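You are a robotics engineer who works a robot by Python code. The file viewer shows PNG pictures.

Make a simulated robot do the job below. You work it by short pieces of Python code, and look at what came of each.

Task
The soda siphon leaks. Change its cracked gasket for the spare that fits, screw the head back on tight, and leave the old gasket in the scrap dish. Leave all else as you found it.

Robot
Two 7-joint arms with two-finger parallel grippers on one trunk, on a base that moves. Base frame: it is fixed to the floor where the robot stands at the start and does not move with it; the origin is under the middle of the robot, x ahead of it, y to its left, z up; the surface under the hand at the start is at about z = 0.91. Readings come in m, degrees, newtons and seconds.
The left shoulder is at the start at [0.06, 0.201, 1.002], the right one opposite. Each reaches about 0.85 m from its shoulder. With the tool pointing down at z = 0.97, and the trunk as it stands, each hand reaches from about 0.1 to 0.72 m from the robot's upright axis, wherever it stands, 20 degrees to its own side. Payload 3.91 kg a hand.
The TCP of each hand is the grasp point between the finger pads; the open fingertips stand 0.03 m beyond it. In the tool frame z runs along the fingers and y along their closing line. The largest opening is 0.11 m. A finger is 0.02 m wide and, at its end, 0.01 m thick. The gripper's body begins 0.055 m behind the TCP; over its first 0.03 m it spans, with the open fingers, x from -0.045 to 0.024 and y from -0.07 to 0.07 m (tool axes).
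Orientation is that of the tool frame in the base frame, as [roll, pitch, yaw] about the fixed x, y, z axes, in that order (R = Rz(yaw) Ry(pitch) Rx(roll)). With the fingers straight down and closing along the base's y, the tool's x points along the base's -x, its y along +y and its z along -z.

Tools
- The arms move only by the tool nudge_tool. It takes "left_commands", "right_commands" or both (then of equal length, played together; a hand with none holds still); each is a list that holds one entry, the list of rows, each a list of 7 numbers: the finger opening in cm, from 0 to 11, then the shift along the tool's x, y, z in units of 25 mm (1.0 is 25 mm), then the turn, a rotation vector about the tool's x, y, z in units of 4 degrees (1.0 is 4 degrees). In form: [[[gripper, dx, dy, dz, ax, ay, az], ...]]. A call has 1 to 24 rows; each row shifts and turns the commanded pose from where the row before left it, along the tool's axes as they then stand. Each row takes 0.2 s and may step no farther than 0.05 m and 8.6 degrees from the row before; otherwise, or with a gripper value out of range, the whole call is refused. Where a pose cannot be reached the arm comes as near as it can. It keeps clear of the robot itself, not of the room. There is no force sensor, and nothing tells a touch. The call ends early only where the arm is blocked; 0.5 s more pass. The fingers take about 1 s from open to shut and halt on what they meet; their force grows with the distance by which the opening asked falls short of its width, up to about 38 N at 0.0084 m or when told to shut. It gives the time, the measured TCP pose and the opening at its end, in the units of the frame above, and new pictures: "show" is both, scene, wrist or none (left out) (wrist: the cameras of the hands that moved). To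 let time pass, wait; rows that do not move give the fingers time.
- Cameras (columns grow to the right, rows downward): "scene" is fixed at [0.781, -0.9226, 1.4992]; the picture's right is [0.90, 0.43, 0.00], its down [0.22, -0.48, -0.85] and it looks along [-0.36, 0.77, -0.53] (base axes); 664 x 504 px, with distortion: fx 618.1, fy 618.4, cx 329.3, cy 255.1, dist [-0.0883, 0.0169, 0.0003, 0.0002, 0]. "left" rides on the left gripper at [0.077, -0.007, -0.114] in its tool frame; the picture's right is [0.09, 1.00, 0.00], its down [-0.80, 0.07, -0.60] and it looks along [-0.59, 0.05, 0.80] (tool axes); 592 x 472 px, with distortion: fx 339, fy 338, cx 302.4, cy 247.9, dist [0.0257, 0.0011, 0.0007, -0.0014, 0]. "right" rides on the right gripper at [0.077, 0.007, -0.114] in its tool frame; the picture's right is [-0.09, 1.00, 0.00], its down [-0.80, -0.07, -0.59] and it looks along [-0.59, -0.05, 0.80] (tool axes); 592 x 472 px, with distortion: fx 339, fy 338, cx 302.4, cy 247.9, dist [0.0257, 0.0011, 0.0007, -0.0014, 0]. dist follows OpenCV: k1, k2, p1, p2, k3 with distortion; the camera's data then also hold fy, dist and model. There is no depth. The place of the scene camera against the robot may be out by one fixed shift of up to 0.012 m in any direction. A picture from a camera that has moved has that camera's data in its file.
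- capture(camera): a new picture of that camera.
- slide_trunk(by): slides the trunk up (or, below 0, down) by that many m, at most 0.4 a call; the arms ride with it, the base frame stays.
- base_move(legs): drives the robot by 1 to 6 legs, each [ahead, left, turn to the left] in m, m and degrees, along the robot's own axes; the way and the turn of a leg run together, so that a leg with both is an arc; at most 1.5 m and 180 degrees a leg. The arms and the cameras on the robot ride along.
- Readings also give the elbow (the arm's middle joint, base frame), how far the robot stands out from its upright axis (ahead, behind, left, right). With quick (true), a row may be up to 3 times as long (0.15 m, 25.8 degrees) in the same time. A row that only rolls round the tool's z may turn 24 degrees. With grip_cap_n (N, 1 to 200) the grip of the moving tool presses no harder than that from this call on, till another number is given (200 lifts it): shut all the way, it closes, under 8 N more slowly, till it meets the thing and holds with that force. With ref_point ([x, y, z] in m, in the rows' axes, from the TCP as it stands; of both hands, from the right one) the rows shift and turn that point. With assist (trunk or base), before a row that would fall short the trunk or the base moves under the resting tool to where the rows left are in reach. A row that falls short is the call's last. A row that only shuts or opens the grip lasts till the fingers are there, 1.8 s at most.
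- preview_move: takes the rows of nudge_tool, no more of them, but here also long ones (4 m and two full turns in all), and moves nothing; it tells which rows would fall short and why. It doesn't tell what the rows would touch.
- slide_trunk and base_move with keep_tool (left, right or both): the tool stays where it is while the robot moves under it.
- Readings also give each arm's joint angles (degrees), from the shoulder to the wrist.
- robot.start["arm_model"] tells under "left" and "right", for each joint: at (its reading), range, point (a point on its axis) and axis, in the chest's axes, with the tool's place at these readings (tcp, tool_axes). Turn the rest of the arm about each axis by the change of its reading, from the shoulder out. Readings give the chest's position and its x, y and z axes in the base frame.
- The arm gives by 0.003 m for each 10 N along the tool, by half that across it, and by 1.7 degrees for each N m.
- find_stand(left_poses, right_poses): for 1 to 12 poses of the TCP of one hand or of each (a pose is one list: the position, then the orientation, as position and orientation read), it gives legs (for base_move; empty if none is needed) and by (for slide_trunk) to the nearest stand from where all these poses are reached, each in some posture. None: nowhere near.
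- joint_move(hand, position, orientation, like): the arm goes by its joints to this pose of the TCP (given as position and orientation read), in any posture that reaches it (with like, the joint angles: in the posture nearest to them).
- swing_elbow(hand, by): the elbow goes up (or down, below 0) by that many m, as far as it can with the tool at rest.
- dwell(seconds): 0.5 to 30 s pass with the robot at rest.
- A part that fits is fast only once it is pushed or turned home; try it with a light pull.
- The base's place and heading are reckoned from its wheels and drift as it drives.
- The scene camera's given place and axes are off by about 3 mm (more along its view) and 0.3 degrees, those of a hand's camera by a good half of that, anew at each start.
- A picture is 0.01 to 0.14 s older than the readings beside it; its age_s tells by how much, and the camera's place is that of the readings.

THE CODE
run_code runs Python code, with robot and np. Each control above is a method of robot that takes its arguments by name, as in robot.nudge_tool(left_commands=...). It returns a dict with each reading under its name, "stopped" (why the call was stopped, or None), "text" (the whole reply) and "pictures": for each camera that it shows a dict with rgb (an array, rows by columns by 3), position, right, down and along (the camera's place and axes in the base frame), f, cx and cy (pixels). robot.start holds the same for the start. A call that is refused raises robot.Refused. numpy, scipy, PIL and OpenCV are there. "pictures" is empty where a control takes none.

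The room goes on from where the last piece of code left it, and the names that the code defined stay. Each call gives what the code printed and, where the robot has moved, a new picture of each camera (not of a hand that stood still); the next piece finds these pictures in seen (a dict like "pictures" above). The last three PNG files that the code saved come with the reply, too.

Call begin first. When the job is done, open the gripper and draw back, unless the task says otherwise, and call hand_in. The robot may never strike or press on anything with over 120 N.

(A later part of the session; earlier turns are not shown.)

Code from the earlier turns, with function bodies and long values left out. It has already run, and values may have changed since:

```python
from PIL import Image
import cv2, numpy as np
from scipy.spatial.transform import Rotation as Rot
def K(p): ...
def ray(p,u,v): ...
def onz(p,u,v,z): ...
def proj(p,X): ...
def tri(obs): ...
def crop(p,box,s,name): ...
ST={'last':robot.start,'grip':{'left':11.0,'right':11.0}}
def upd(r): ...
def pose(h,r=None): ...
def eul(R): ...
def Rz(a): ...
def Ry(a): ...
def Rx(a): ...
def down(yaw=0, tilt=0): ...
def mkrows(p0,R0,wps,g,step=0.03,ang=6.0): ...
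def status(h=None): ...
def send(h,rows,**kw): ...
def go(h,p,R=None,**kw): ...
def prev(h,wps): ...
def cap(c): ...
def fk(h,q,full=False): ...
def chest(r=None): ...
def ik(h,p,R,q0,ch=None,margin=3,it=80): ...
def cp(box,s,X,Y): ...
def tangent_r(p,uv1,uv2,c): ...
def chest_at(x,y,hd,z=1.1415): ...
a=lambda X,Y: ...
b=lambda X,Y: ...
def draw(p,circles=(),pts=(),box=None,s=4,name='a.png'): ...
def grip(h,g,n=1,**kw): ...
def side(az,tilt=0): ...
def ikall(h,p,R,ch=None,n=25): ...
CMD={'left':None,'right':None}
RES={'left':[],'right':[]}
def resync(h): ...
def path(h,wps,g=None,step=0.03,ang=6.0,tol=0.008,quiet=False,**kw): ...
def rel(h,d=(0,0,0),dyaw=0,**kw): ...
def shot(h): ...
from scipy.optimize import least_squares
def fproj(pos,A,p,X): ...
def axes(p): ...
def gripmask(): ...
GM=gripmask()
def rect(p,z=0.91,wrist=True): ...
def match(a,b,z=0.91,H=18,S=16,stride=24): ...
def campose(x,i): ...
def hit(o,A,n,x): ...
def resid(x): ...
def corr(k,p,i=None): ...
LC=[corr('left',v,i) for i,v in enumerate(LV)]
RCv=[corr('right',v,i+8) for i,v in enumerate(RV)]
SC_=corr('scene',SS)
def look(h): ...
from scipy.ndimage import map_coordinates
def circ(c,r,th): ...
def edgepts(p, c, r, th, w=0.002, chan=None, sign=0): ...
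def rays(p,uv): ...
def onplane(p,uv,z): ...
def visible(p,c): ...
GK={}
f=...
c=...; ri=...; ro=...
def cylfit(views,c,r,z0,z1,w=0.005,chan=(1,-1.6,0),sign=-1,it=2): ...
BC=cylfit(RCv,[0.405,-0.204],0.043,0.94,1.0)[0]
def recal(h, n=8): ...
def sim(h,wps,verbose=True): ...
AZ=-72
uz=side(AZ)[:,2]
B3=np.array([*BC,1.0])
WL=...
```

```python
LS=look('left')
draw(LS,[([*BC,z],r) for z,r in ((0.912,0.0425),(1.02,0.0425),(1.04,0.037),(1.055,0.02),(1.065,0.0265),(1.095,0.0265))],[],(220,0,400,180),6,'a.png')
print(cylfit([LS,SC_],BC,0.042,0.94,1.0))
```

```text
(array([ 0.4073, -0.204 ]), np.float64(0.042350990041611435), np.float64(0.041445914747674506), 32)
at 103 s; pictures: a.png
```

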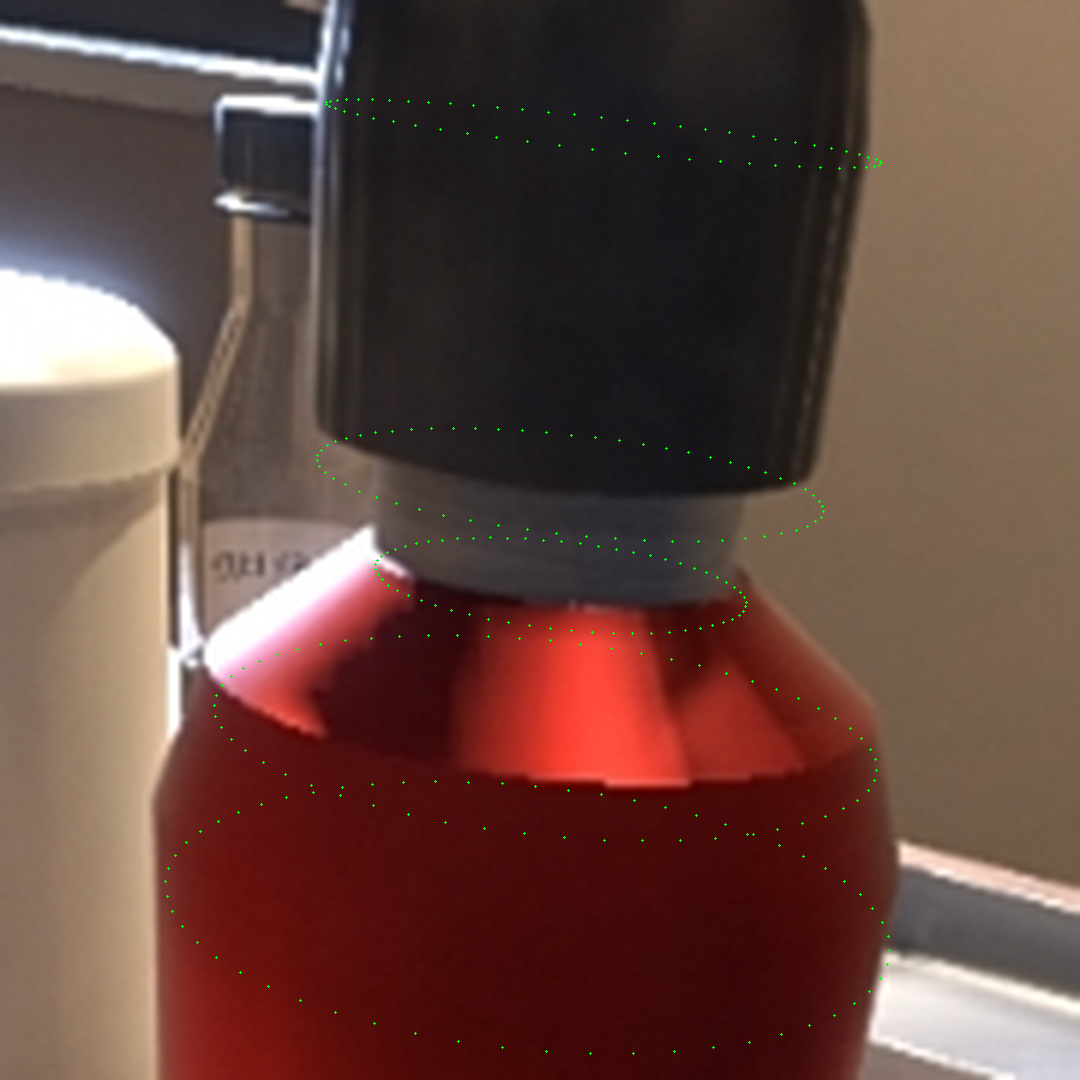

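```python
BC=np.array([0.4068,-0.2033]);B3=np.array([*BC,1.014])
path('left',[(B3-0.08*uz,side(AZ)),(B3,side(AZ))],step=0.015)
a1=look('left');print(cylfit([a1,SC_],BC,0.042,0.96,1.0))
grip('left',9.3);grip('left',0,1,grip_cap_n=15);
a2=look('left')
Image.fromarray(np.hstack([a1['rgb'][:320],a2['rgb'][:320]])).save('a.png')
```

```text
left at [ 0.4066 -0.2027  1.014 ] err mm [-0.2  0.6  0. ] deg [ 0.1 -0.1  0.2] gap 0.1101 q [13.7, 54.0, 2.0, 125.1, 110.1, 71.0, -10.7] chz 1.1404
(array([ 0.3793, -0.0924]), np.float64(-1.041993008603129e-17), np.float64(1.041993008603129e-14), 15)
left gap 0.0931 pos [0.4068, -0.2028, 1.0135] [-131.2, -89.7, -120.8]
left gap 0.0856 pos [0.4063, -0.2032, 1.0138] [178.7, -89.9, -70.5]
at 107 s; pictures: scene, left, a.png
```

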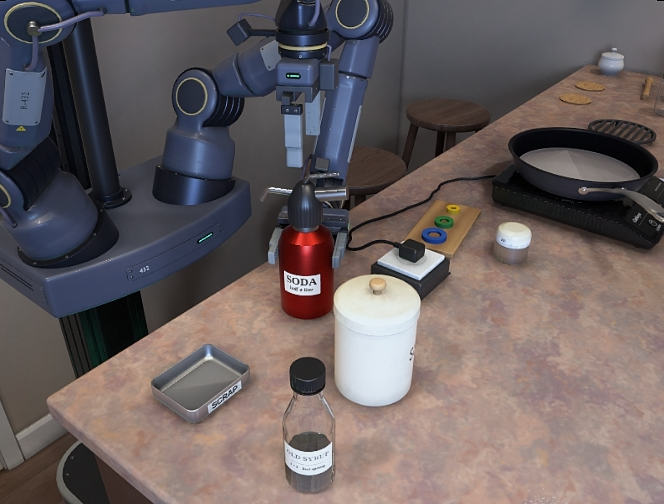

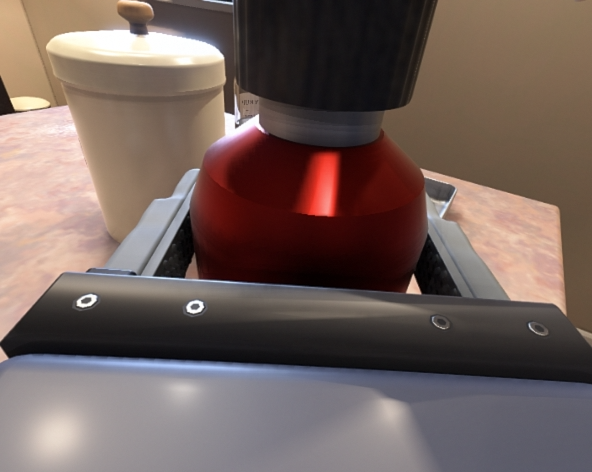

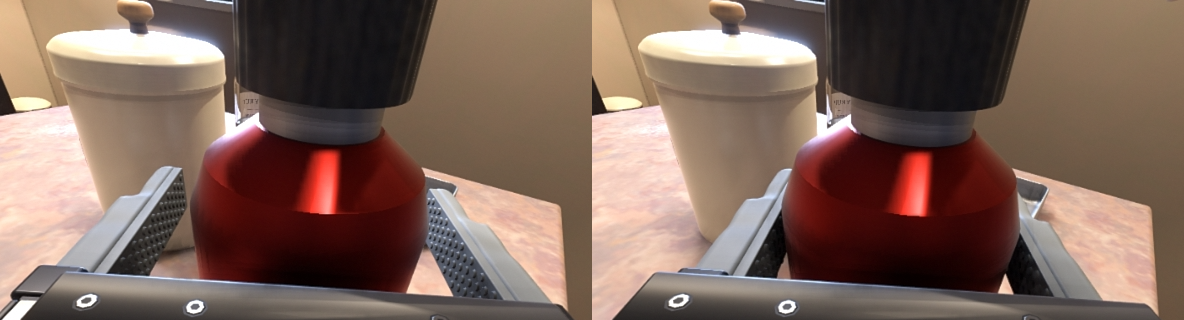

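```python
grip('left',0,2,grip_cap_n=200)
go('right',[*BC,1.13],down(15),step=0.02,g=9)
go('right',[*BC,1.104],down(15),step=0.008,g=7)
b1=look('right');draw(b1,[([*BC,z],r) for z,r in ((1.045,0.0375),(1.069,0.0265),(1.103,0.0265),(1.130,0.009))],[],(200,0,400,300),4,'a.png')
```

```text
left gap 0.0856 pos [0.4063, -0.2032, 1.0138] [167.1, -89.9, -59.1]
right at [ 0.4067 -0.2045  1.1302] err mm [-0.1 -1.2  0.2] deg [0.  0.  0.2] gap 0.0895 q [-15.5, 43.7, 35.8, 82.3, -38.2, 79.6, 31.9] chz 1.1389
right at [ 0.4072 -0.2043  1.1043] err mm [ 0.4 -1.   0.3] deg [0.  0.  0.2] gap 0.0696 q [-15.1, 45.2, 34.6, 84.8, -39.4, 75.9, 32.8] chz 1.1389
at 110 s; pictures: scene, right, left, a.png
```

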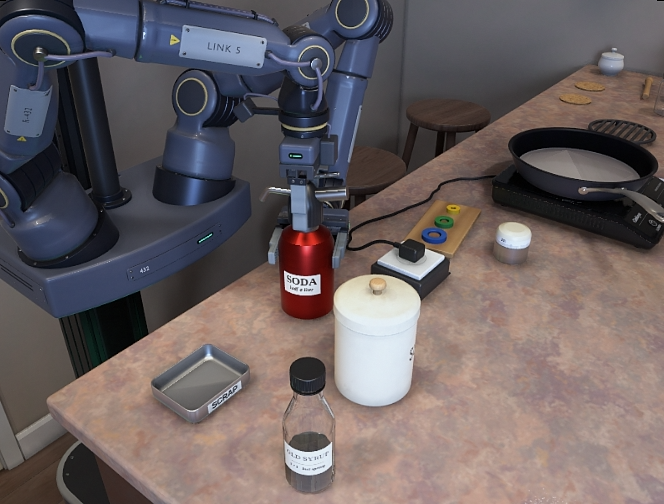

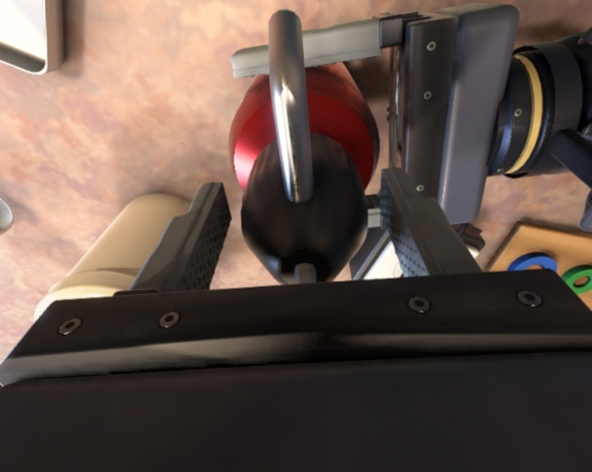

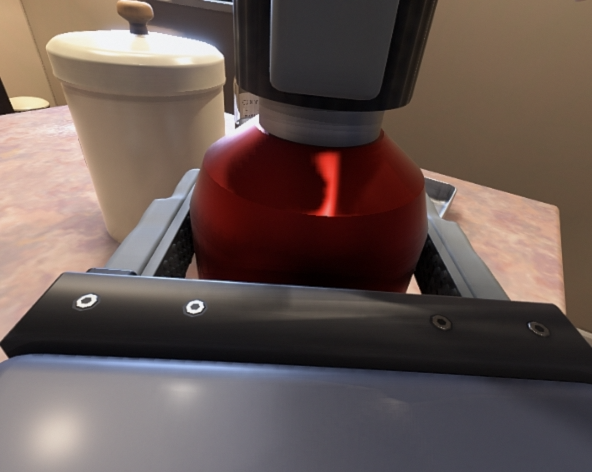

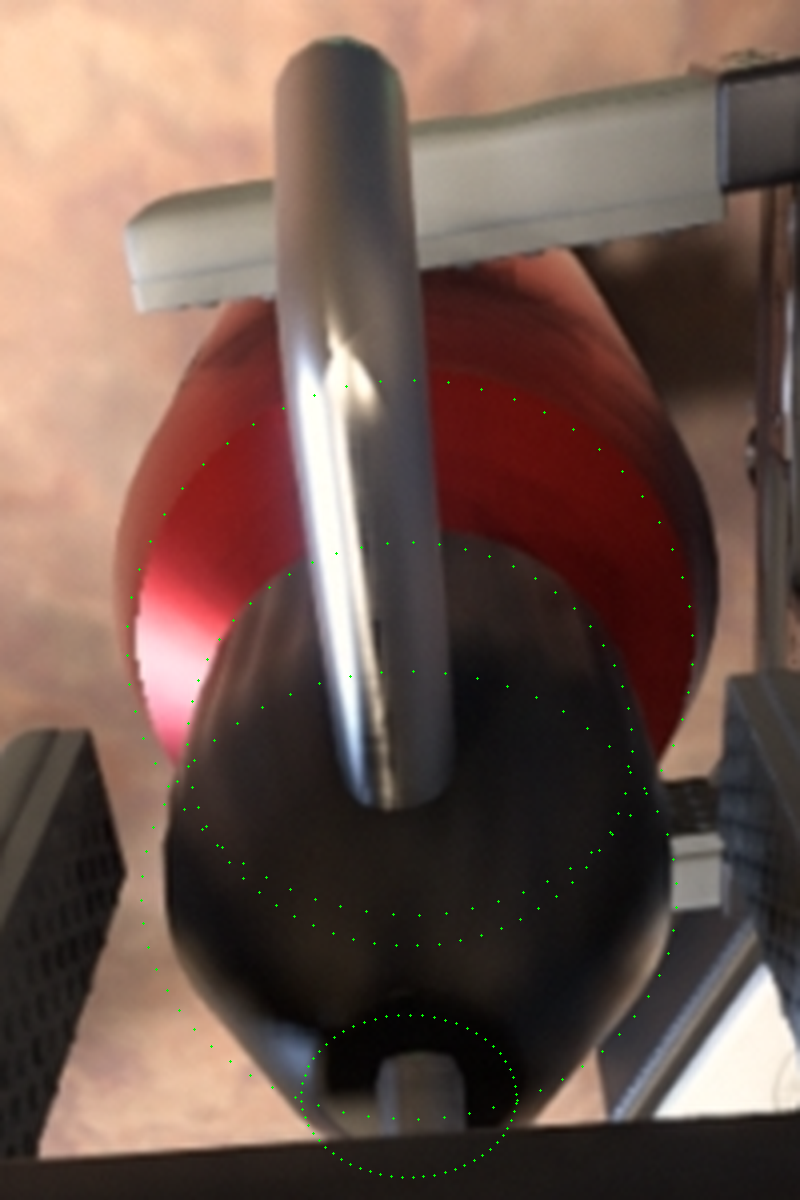

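```python
rel('right',(-0.0003,0.0012,0))
grip('right',0,2)
def three(name='a.png'):
    s=look('scene');l=look('left');r=look('right')
    im=np.hstack([cv2.resize(s['rgb'][130:330,230:380],(450,600),interpolation=cv2.INTER_CUBIC),cv2.resize(r['rgb'][0:300,190:420],(460,600),interpolation=cv2.INTER_CUBIC),cv2.resize(l['rgb'][0:300,190:460],(540,600),interpolation=cv2.INTER_CUBIC)])
    Image.fromarray(im).save(name);return s,l,r
T0=three('a.png')
YAW=15
for i in range(3):
    YAW+=10;rel('right',(0,0,0.0001),10,ang=4);print('   left',pose('left')[0],np.round(np.degrees(Rot.from_matrix(pose('left')[1]@side(AZ).T).as_rotvec()),2))
T1=three('b.png')
```

```text
right at [ 0.406  -0.2026  1.1039] err mm [-0.5 -0.5 -0.1] deg [0.  0.  0.2] gap 0.0696 q [-15.2, 45.3, 34.6, 84.8, -39.3, 75.8, 32.9] chz 1.1389
right gap 0.0516 pos [0.4063, -0.2029, 1.1044] [-179.9, -0.1, -164.8]
right at [ 0.406  -0.2022  1.1037] err mm [-0.5 -0.1 -0.4] deg [ 0.1  0.2 -0.5] gap 0.0516 q [-14.3, 45.7, 36.1, 84.7, -40.3, 76.5, 24.2] chz 1.1389
   left [ 0.4076 -0.2033  1.0143] [ 0.1 -0.   0.6]
right at [ 0.406  -0.202   1.1038] err mm [-0.5  0.1 -0.4] deg [ 0.   0.1 -0.6] gap 0.0516 q [-13.4, 46.3, 37.8, 84.7, -41.5, 77.2, 14.9] chz 1.139
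   left [ 0.4076 -0.2032  1.0143] [ 0.1  -0.01  0.8 ]
right at [ 0.4059 -0.2019  1.1039] err mm [-0.6  0.2 -0.4] deg [ 0.   0.1 -0.4] gap 0.0516 q [-12.5, 46.8, 39.5, 84.6, -42.6, 77.9, 5.4] chz 1.1389
   left [ 0.4075 -0.2032  1.0143] [0.2  0.03 0.5 ]
at 115 s; pictures: scene, right, left, a.png, b.png
```

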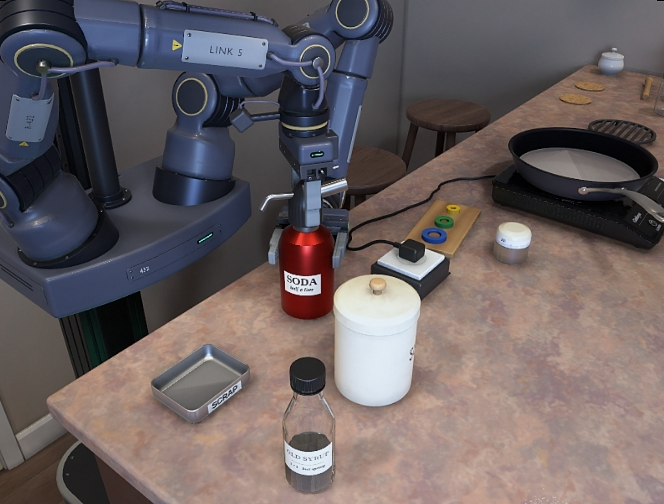

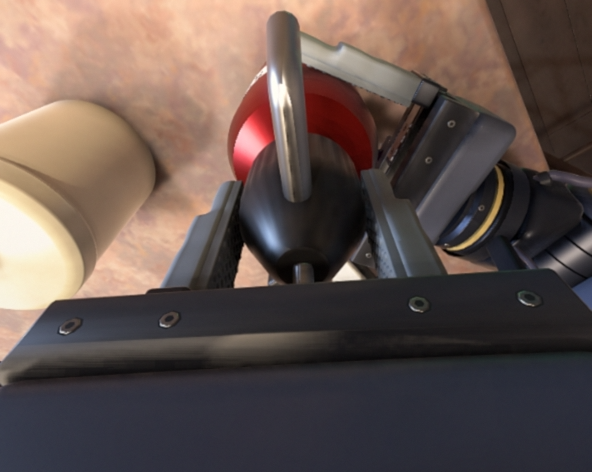

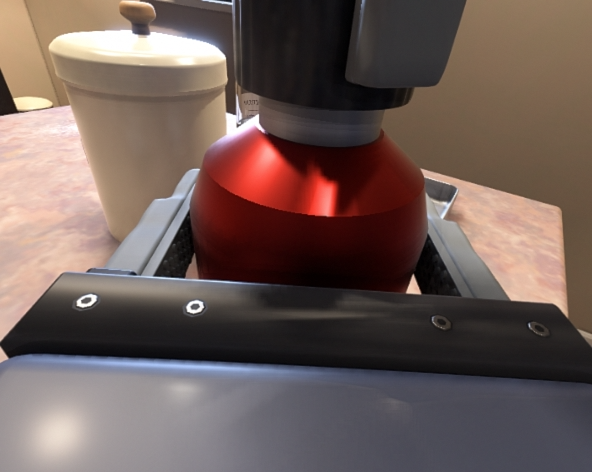

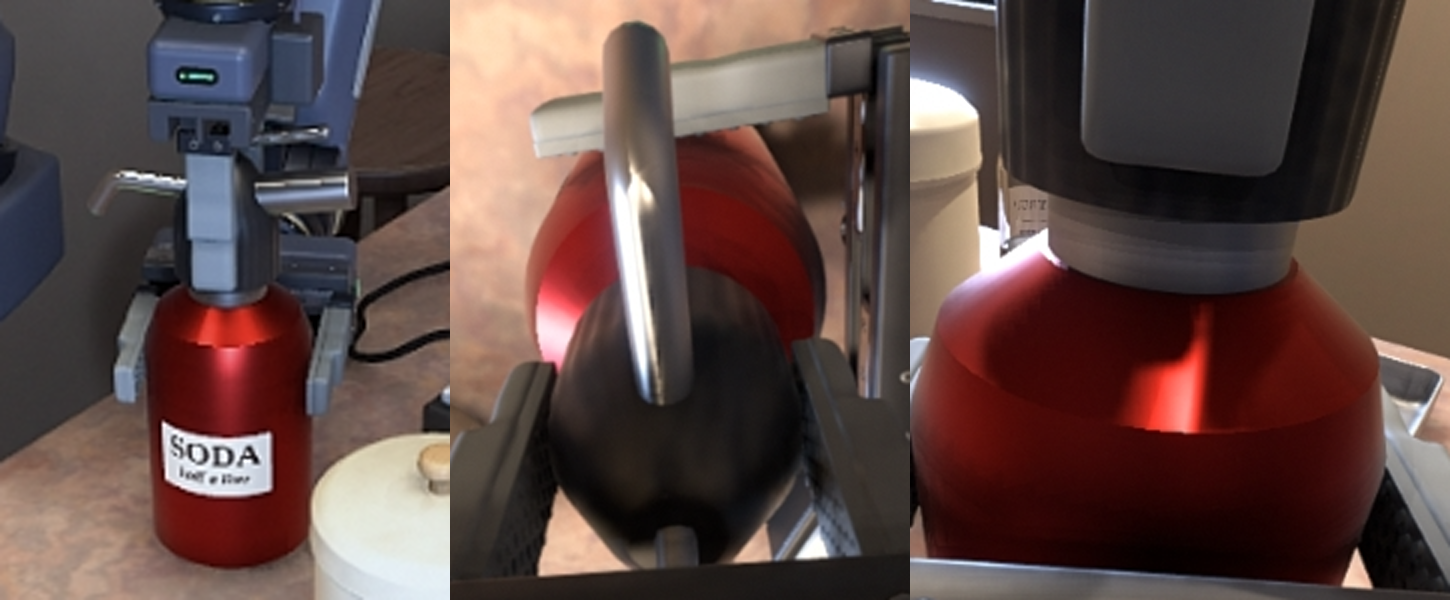

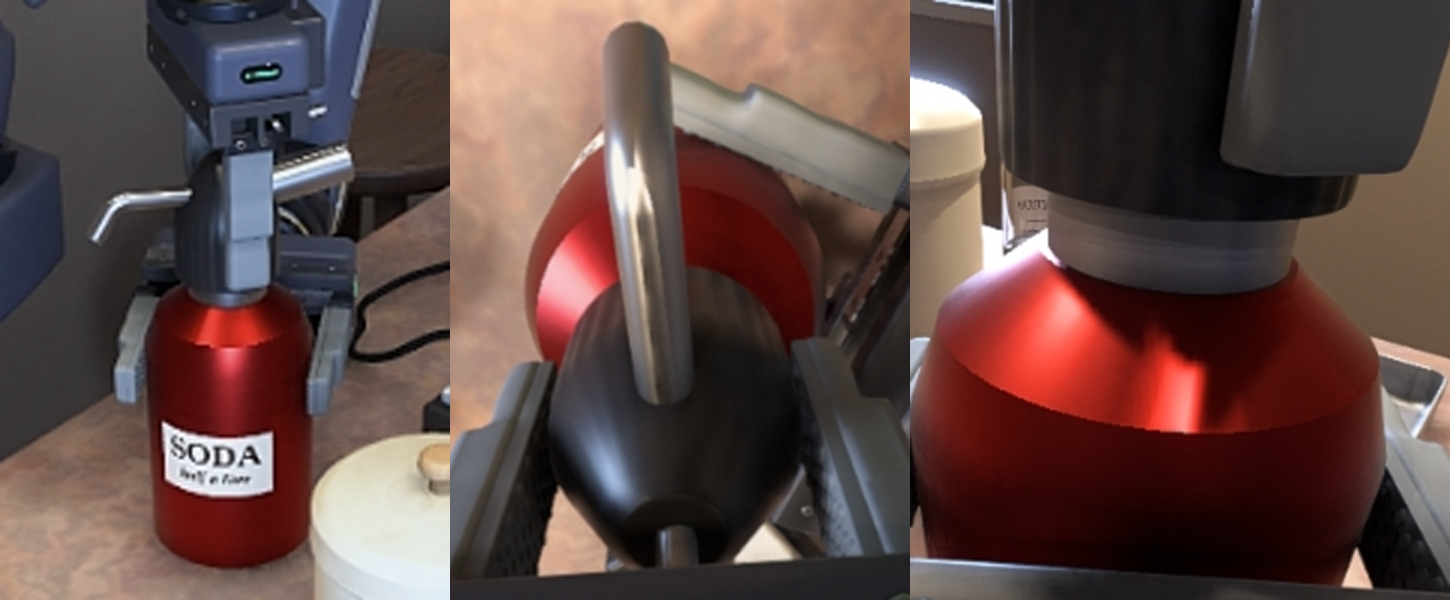

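```python
def gapz(l):
    # heights (mm) of the head's lower rim and of the neck's foot, along the line facing the left camera
    o=np.array(l['position']);d=o[:2]-BC;d/=np.linalg.norm(d);im=cv2.GaussianBlur(l['rgb'].astype(np.float32),(0,0),0.7);out=[]
    for r,z0,z1,ch,sg in ((0.0262,1.066,1.09,(0.3,0.4,0.3),-1),(0.0195,1.052,1.064,(0,1,0),1)):
        zs=np.arange(z0,z1,0.00005);g=0
        for a in np.radians(np.arange(-15,16,3)):
            u=np.array([d[0]*np.cos(a)-d[1]*np.sin(a),d[0]*np.sin(a)+d[1]*np.cos(a)])
            uv=proj(l,np.c_[np.tile(BC+r*u,(len(zs),1)),zs]);g=g+map_coordinates(im@np.array(ch,np.float32),[uv[:,1],uv[:,0]],order=3,mode='nearest')
        out.append(zs[(sg*np.gradient(g)).argmax()]*1000)
    return np.round([out[0],out[1],out[0]-out[1]],2)
print(gapz(T0[1]),gapz(T1[1]))
def lerr():
    p,R=pose('left');return np.round((p-CMD['left'][0])*1000,1),np.round(np.degrees(Rot.from_matrix(R@CMD['left'][1].T).as_rotvec()),1)
LOG=[]
def turn(dy,dz,ang=5):
    global YAW
    YAW+=dy;rel('right',(0,0,dz),dy,ang=ang,quiet=True);l=look('left');g=gapz(l);e=RES['right'][-1]
    print('yaw',YAW,'cmdz',round(CMD['right'][0][2],4),'Rerr',np.round(e,1),'L',*lerr(),'gap',g,'q7',ST['last']['right_joint angles'][6],ST['last']['right_finger_gap'],ST['last']['left_finger_gap']);LOG.append((YAW,g,l))
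for i in range(5): turn(30,0.0004)
T2=three('a.png')
```

```text
[1068.25 1056.75   11.5 ] [1068.05 1056.35   11.7 ]
yaw 75 cmdz 1.1047 Rerr [-0.8  0.2 -0.6 -0.1  0.1 -0. ] L [0.7 0.1 0.3] [0.1 0.  0.3] gap [1068.75 1056.75   12.  ] q7 -22.2 0.0516 0.0856
yaw 105 cmdz 1.1051 Rerr [-0.1  0.5  0.7 -0.1 -0.  -0.1] L [0.8 0.2 0.3] [0.1 0.1 0.3] gap [1068.9 1056.7   12.2] q7 -49.7 0.0516 0.0856
yaw 135 cmdz 1.1055 Rerr [-0.3  0.4  0.6 -0.3  0.1 -0.2] L [0.8 0.2 0.3] [-0.   0.   0.3] gap [1069.2 1056.7   12.5] q7 -77.4 0.0516 0.0856
yaw 165 cmdz 1.1059 Rerr [-1.  -0.3 -0.6 -0.4  0.  -0. ] L [1.  0.4 0.4] [-0.1  0.2  0.1] gap [1067.95 1055.3    12.65] q7 -105.6 0.0516 0.0856
yaw 195 cmdz 1.1063 Rerr [-0.5 -0.9 -2.1 -0.1 -0.1 -0. ] L [1.  0.1 0.3] [0.1 0.1 0.3] gap [1070.   1057.15   12.85] q7 -134.5 0.0516 0.0856
at 122 s; pictures: scene, right, left, a.png
```

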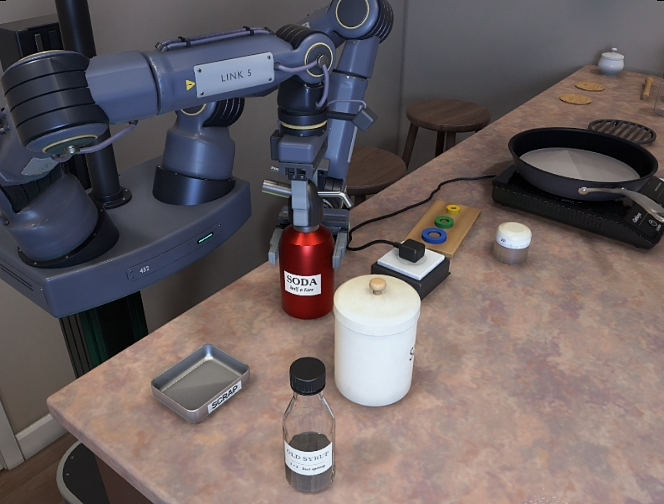

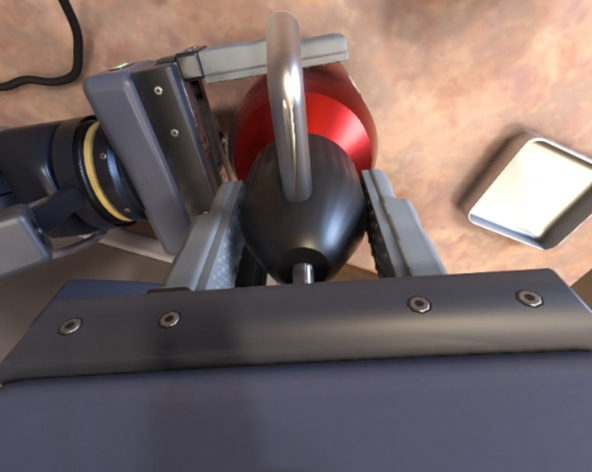

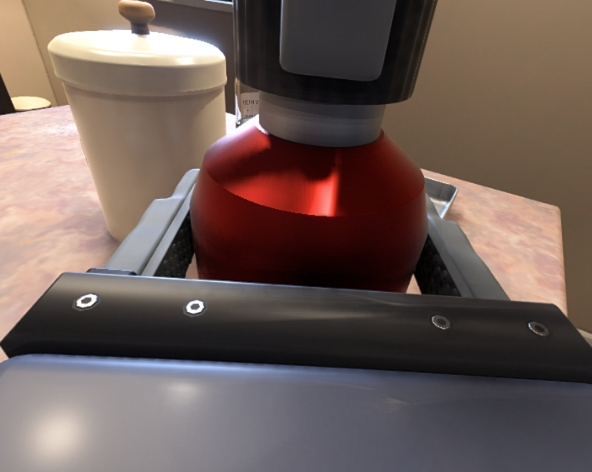

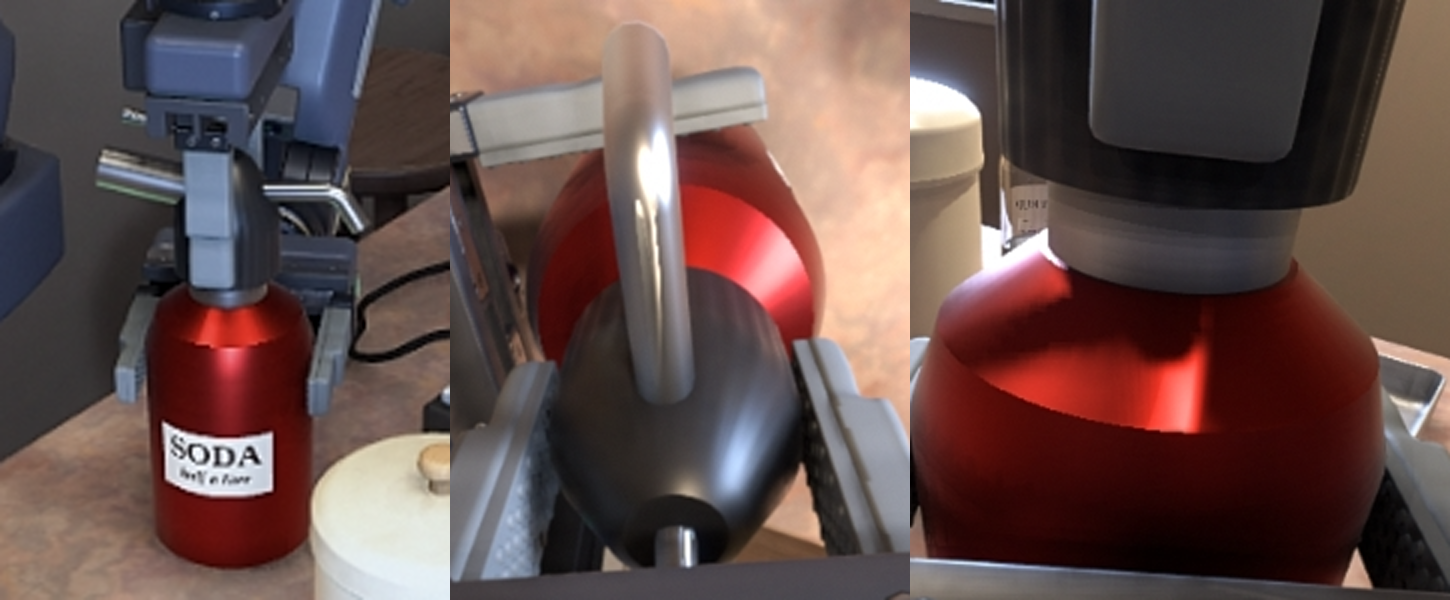

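```python
status('right')
turn(0,0.002);turn(0,-0.002)
```

```text
right pos [ 0.406  -0.203   1.1042] ori [179.9, -0.1, 15.0] gap 0.0516 q [-0.6, 58.7, 65.0, 84.9, -60.7, 90.9, -134.5] elb [0.2525, -0.4745, 1.3078]
t 122.5 base [-0.034, -0.1447, -12.7] chest [-0.0295, -0.1437, 1.1394]
yaw 195 cmdz 1.1083 Rerr [-0.5 -0.7 -4.1 -0.1 -0.1 -0. ] L [1.  0.2 0.4] [0.  0.1 0.1] gap [1070.05 1057.2    12.85] q7 -134.4 0.0516 0.0856
yaw 195 cmdz 1.1063 Rerr [-0.8 -1.  -2.1 -0.  -0.2 -0. ] L [0.8 0.1 0.3] [ 0.2 -0.   0.1] gap [1070.   1057.15   12.85] q7 -134.4 0.0516 0.0856
at 123 s; pictures: scene, left
```

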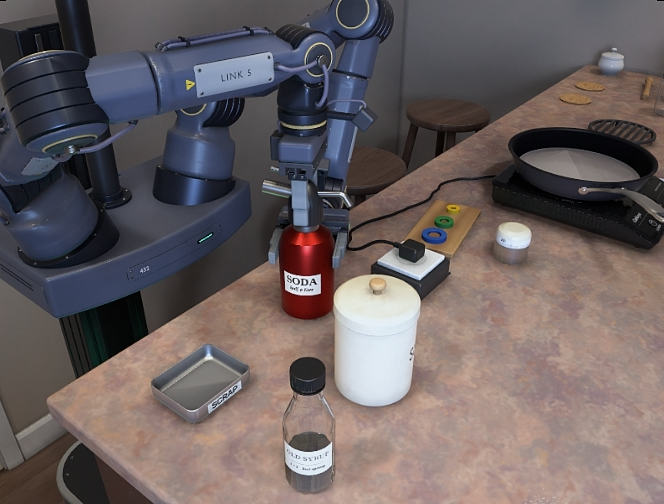

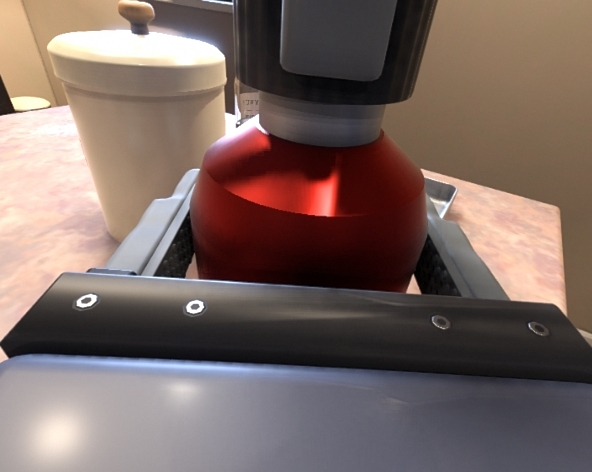

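```python
def regrasp(newyaw,z):
    global YAW
    grip('right',7.5)
    p=CMD['right'][0].copy()
    go('right',[p[0],p[1],1.205],None,step=0.03,quiet=True)
    y=YAW;wps=[]
    for yy in np.linspace(YAW,newyaw,4)[1:]: wps.append(([p[0],p[1],1.205],down(yy)))
    path('right',wps,ang=8.5);YAW=newyaw
    go('right',[p[0],p[1],z+0.02],None,step=0.025,quiet=True)
    go('right',[p[0],p[1],z],None,step=0.008)
HEADANG=180 # degrees unscrewed so far
regrasp(15,1.1055)
b1=look('right');draw(b1,[([*BC,z],r) for z,r in ((1.045,0.0375),(1.0705,0.0265),(1.1315,0.009))],[],(200,0,400,300),4,'a.png')
```

```text
right gap 0.0745 pos [0.4059, -0.2019, 1.1058] [179.9, -0.1, 15.0]
right at [ 0.4065 -0.2026  1.2069] err mm [ 0.  -0.5  1.9] deg [ 0.1 -0.1 -0.1] gap 0.0745 q [-19.9, 40.2, 35.4, 72.6, -34.3, 90.4, 28.6] chz 1.1386
right at [ 0.4068 -0.2026  1.1055] err mm [ 0.3 -0.5  0. ] deg [ 0.2 -0.1  0.1] gap 0.0745 q [-15.9, 44.6, 33.3, 85.1, -38.4, 75.2, 32.5] chz 1.1394
at 133 s; pictures: scene, right, left, a.png
```

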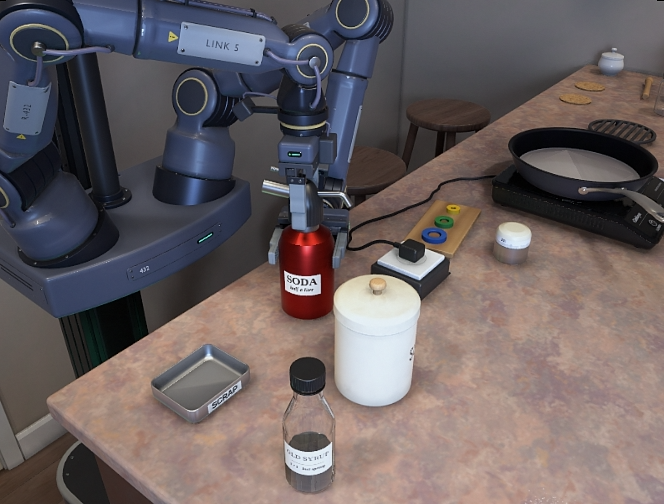

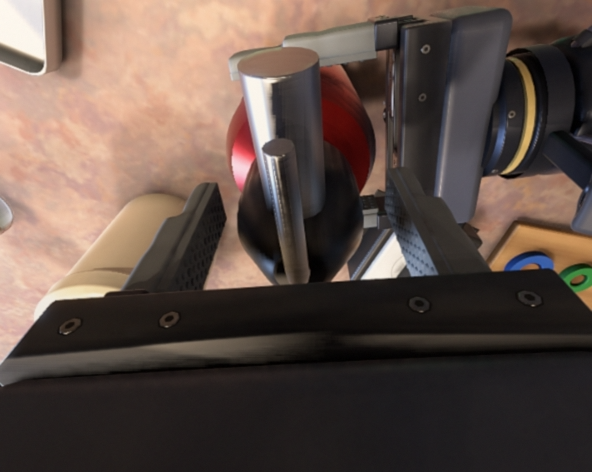

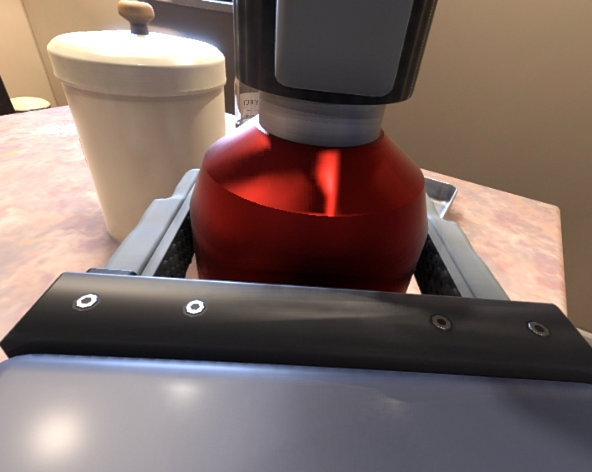

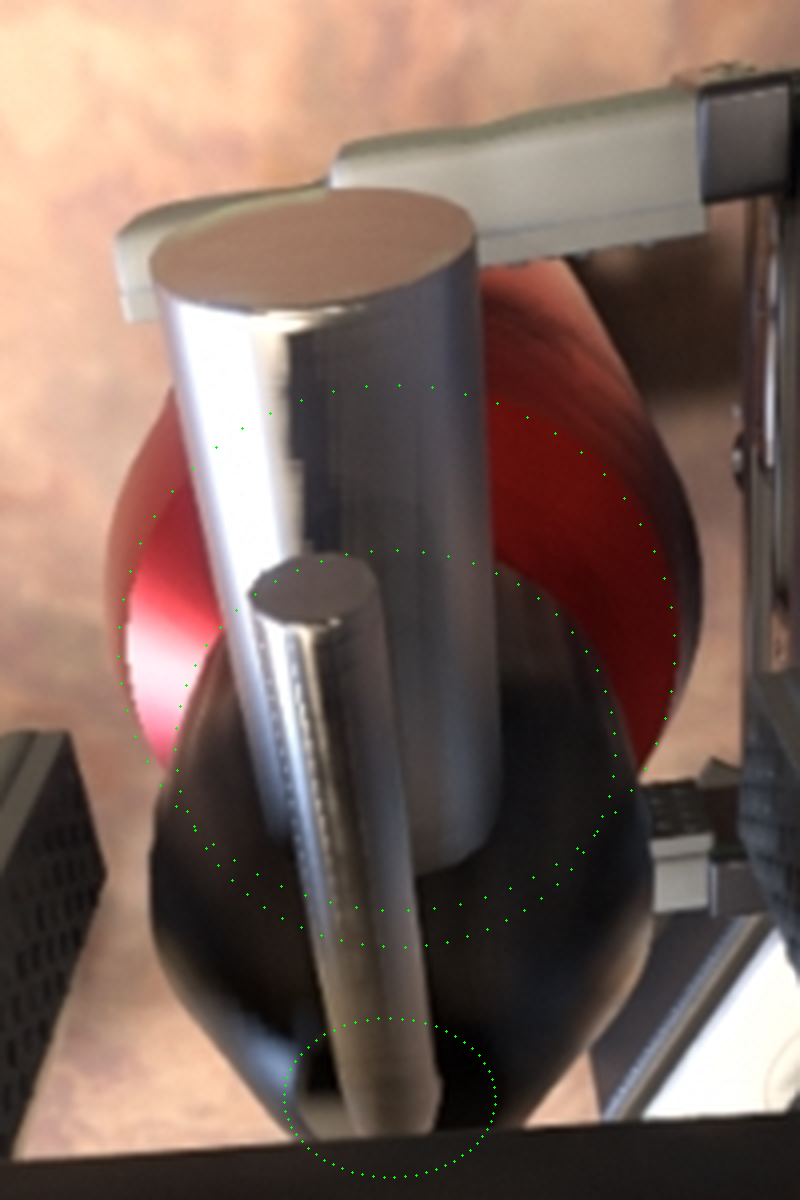

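```python
grip('right',0,2)
turn(0,0.002)
for i in range(9):
    turn(20,0.00017);HEADANG+=20
    if LOG[-1][1][2]>11.5+HEADANG*0.0082+0.6: print('jump');break
print(HEADANG)
T3=three('a.png')
```

```text
right gap 0.0515 pos [0.4048, -0.2032, 1.1052] [179.9, 0.1, -165.0]
yaw 15 cmdz 1.1075 Rerr [-1.2 -0.6 -2.1 -0.1  0.1  0. ] L [1.2 0.5 0.5] [-0.1  0.2  0.2] gap [1068.45 1055.35   13.1 ] q7 32.5 0.0515 0.0856
yaw 35 cmdz 1.1077 Rerr [ 0.6 -0.9 -2.  -0.1  0.4 -0.2] L [ 0.6 -0.1  0.1] [-0.1  0.3  0.1] gap [1068.8  1055.65   13.15] q7 14.0 0.0515 0.0856
yaw 55 cmdz 1.1078 Rerr [ 0.5 -1.1 -2.  -0.1  0.2  0.3] L [ 0.4 -0.1  0.1] [-0.1  0.2  0.2] gap [1068.8  1055.45   13.35] q7 -4.5 0.0515 0.0856
yaw 75 cmdz 1.108 Rerr [ 0.2 -1.1 -2.  -0.  -0.  -0.1] L [0.2 0.  0. ] [-0.1  0.   0.2] gap [1070.1  1056.75   13.35] q7 -22.7 0.0515 0.0856
yaw 95 cmdz 1.1082 Rerr [ 0.2 -1.2 -2.1 -0.1 -0.1  0.1] L [ 0.1  2.1 -0.5] [-0.1 -0.1  0.2] gap [1070.15 1056.6    13.55] q7 -41.1 0.0515 0.0856
yaw 115 cmdz 1.1084 Rerr [ 0.  -0.8 -2.1 -0.2 -0.1  0.2] L [-0.1  2.1 -0.4] [-0.1 -0.2  0.1] gap [1070.35 1056.65   13.7 ] q7 -59.9 0.0515 0.0856
yaw 135 cmdz 1.1085 Rerr [ 0.2 -0.4 -2.8 -0.1  0.  -0. ] L [ 0.1  1.9 -0.5] [ 0.  -0.1  0.1] gap [1070.65 1056.7    13.95] q7 -78.1 0.0515 0.0856
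yaw 155 cmdz 1.1087 Rerr [ 0.4  0.  -2.8 -0.2  0.1  0. ] L [ 0.1  2.  -0.5] [-0.2 -0.1  0.1] gap [1070.75 1056.6    14.15] q7 -97.2 0.0515 0.0856
yaw 175 cmdz 1.1089 Rerr [ 0.3 -0.2 -2.9 -0.2  0.1 -0.1] L [ 0.   1.7 -0.6] [ 0.  -0.   0.1] gap [1070.2 1056.    14.2] q7 -115.7 0.0515 0.0856
yaw 195 cmdz 1.109 Rerr [ 1.5 -0.4 -2.7 -0.3  0.1 -0.1] L [ 0.2  2.1 -0.5] [-0.2  0.1  0.3] gap [1071.05 1056.7    14.35] q7 -134.5 0.0515 0.0856
360
at 145 s; pictures: scene, right, left, a.png
```

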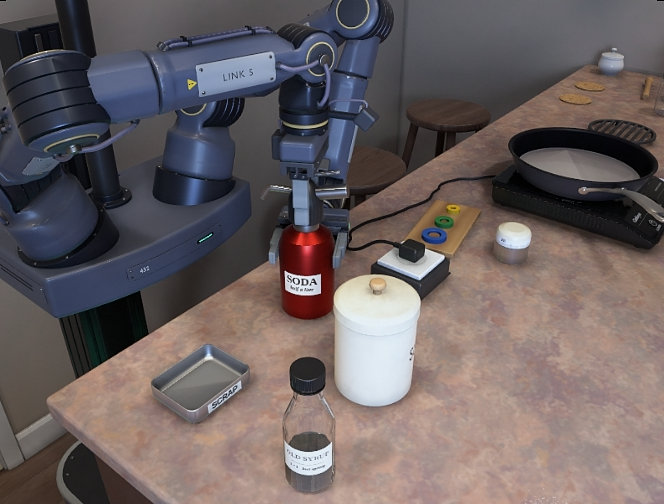

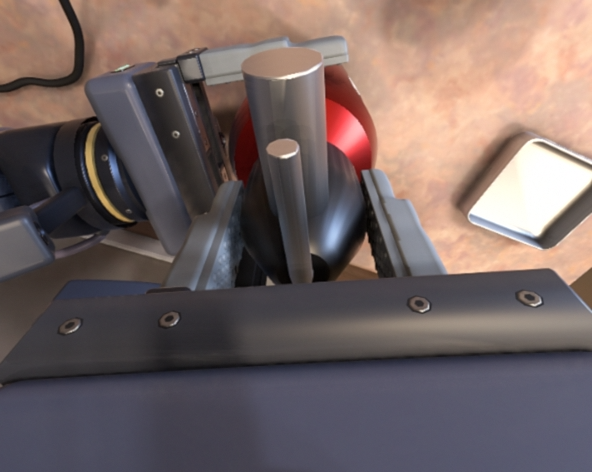

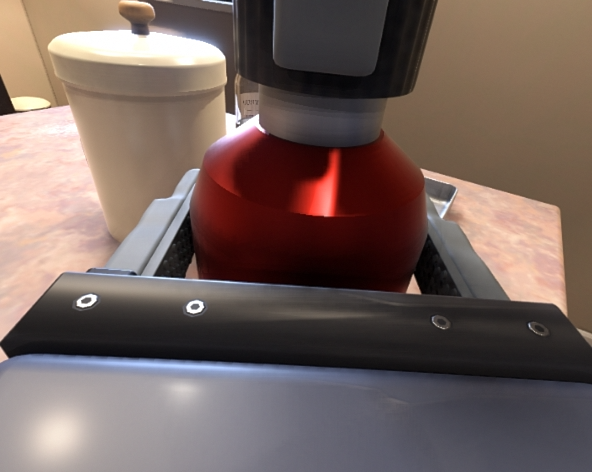

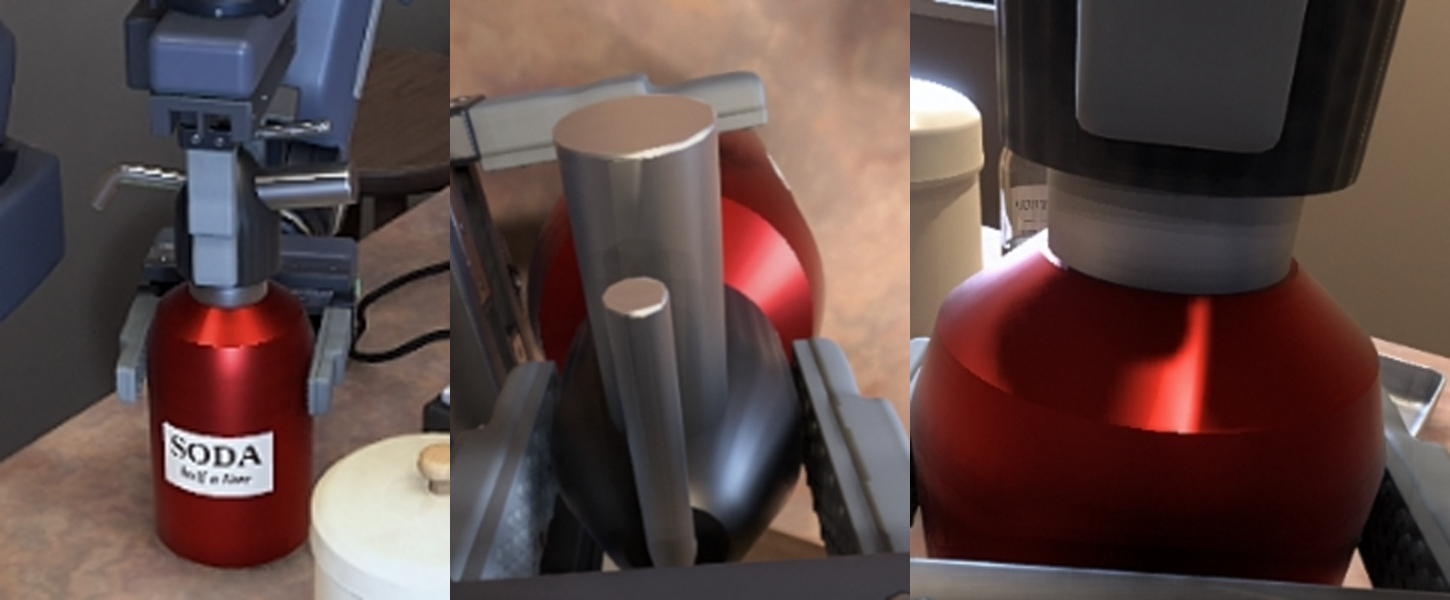

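```python
def stroke():
    global HEADANG
    turn(0,-0.0025)
    regrasp(15,1.104+HEADANG*0.003/360)
    grip('right',0,2)
    turn(0,0.0025)
    for i in range(9):
        turn(20,0.00017);HEADANG+=20
        if LOG[-1][1][2]>11.5+HEADANG*0.0082+0.6: print('jump');break
    print(HEADANG)
stroke()
T4=three('a.png')
```

```text
yaw 195 cmdz 1.1065 Rerr [ 1.1 -0.7 -0.  -0.2  0.1 -0.1] L [ 0.1  1.7 -0.6] [ 0.1 -0.   0.1] gap [1071.05 1056.6    14.45] q7 -134.6 0.0515 0.0856
right gap 0.0745 pos [0.4085, -0.2021, 1.1058] [179.8, 0.3, 14.9]
right at [ 0.4067 -0.2028  1.204 ] err mm [ 0.2 -0.7 -1. ] deg [-0.1 -0.   0. ] gap 0.0745 q [-20.7, 40.2, 33.9, 72.6, -33.7, 90.2, 28.2] chz 1.1413
right at [ 0.4047 -0.2008  1.107 ] err mm [-1.8  1.3  0. ] deg [-0.2  0.   0.1] gap 0.0745 q [-17.0, 44.5, 32.1, 84.9, -37.7, 75.3, 32.1] chz 1.1409
right gap 0.0515 pos [0.4065, -0.2026, 1.1044] [-179.8, 0.0, -165.0]
yaw 15 cmdz 1.1095 Rerr [ 0.  -0.7 -5.1 -0.2 -0.1  0. ] L [ 0.1  2.1 -0.5] [ 0.1 -0.   0. ] gap [1070.95 1056.45   14.5 ] q7 32.1 0.0515 0.0856
yaw 35 cmdz 1.1097 Rerr [-0.6 -1.5 -4.3 -0.3  0.  -0.3] L [ 0.4  2.1 -0.5] [0.1 0.2 0. ] gap [1071.6  1056.85   14.75] q7 14.3 0.0515 0.0856
yaw 55 cmdz 1.1098 Rerr [-0.9 -1.8 -4.3 -0.2 -0.1  0. ] L [ 0.2  2.  -0.6] [0.2 0.  0.2] gap [1071.65 1056.7    14.95] q7 -4.5 0.0515 0.0856
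yaw 75 cmdz 1.11 Rerr [-0.9 -1.7 -4.3 -0.2 -0.4  0. ] L [ 0.1  2.1 -0.5] [ 0. -0. -0.] gap [1069.15 1054.25   14.9 ] q7 -22.5 0.0515 0.0856
yaw 95 cmdz 1.1102 Rerr [-0.7 -1.8 -4.3  0.  -0.2  0.2] L [ 0.1  2.1 -0.6] [ 0.  -0.   0.2] gap [1069.3 1054.2   15.1] q7 -41.3 0.0515 0.0856
yaw 115 cmdz 1.1104 Rerr [ 0.2  0.  -4.7 -0.1 -0.4 -0.1] L [-0.1  2.2 -0.5] [ 0.  -0.1  0.1] gap [1069.55 1054.25   15.3 ] q7 -59.9 0.0515 0.0856
yaw 135 cmdz 1.1105 Rerr [ 0.6 -1.5 -4.1  0.1 -0.1 -0.2] L [ 0.2  2.  -0.6] [0.2 0.1 0.2] gap [1069.8  1054.35   15.45] q7 -78.5 0.0515 0.0856
yaw 155 cmdz 1.1107 Rerr [ 0.7 -1.3 -4.2  0.1 -0.2  0. ] L [ 0.3  1.9 -0.6] [0.1 0.  0.1] gap [1069.95 1054.45   15.5 ] q7 -97.3 0.0515 0.0856
yaw 175 cmdz 1.1109 Rerr [-0.2  0.2 -4.1 -0.   0.  -0.2] L [ 0.2  2.3 -0.5] [-0.   0.   0.2] gap [1070.   1054.25   15.75] q7 -116.1 0.0515 0.0856
yaw 195 cmdz 1.111 Rerr [-0.1 -0.3 -4.1  0.2  0.1 -0.3] L [ 0.3  1.9 -0.6] [0.2 0.1 0.2] gap [1070.2  1054.25   15.95] q7 -135.0 0.0515 0.0856
540
at 167 s; pictures: scene, left, a.png
```

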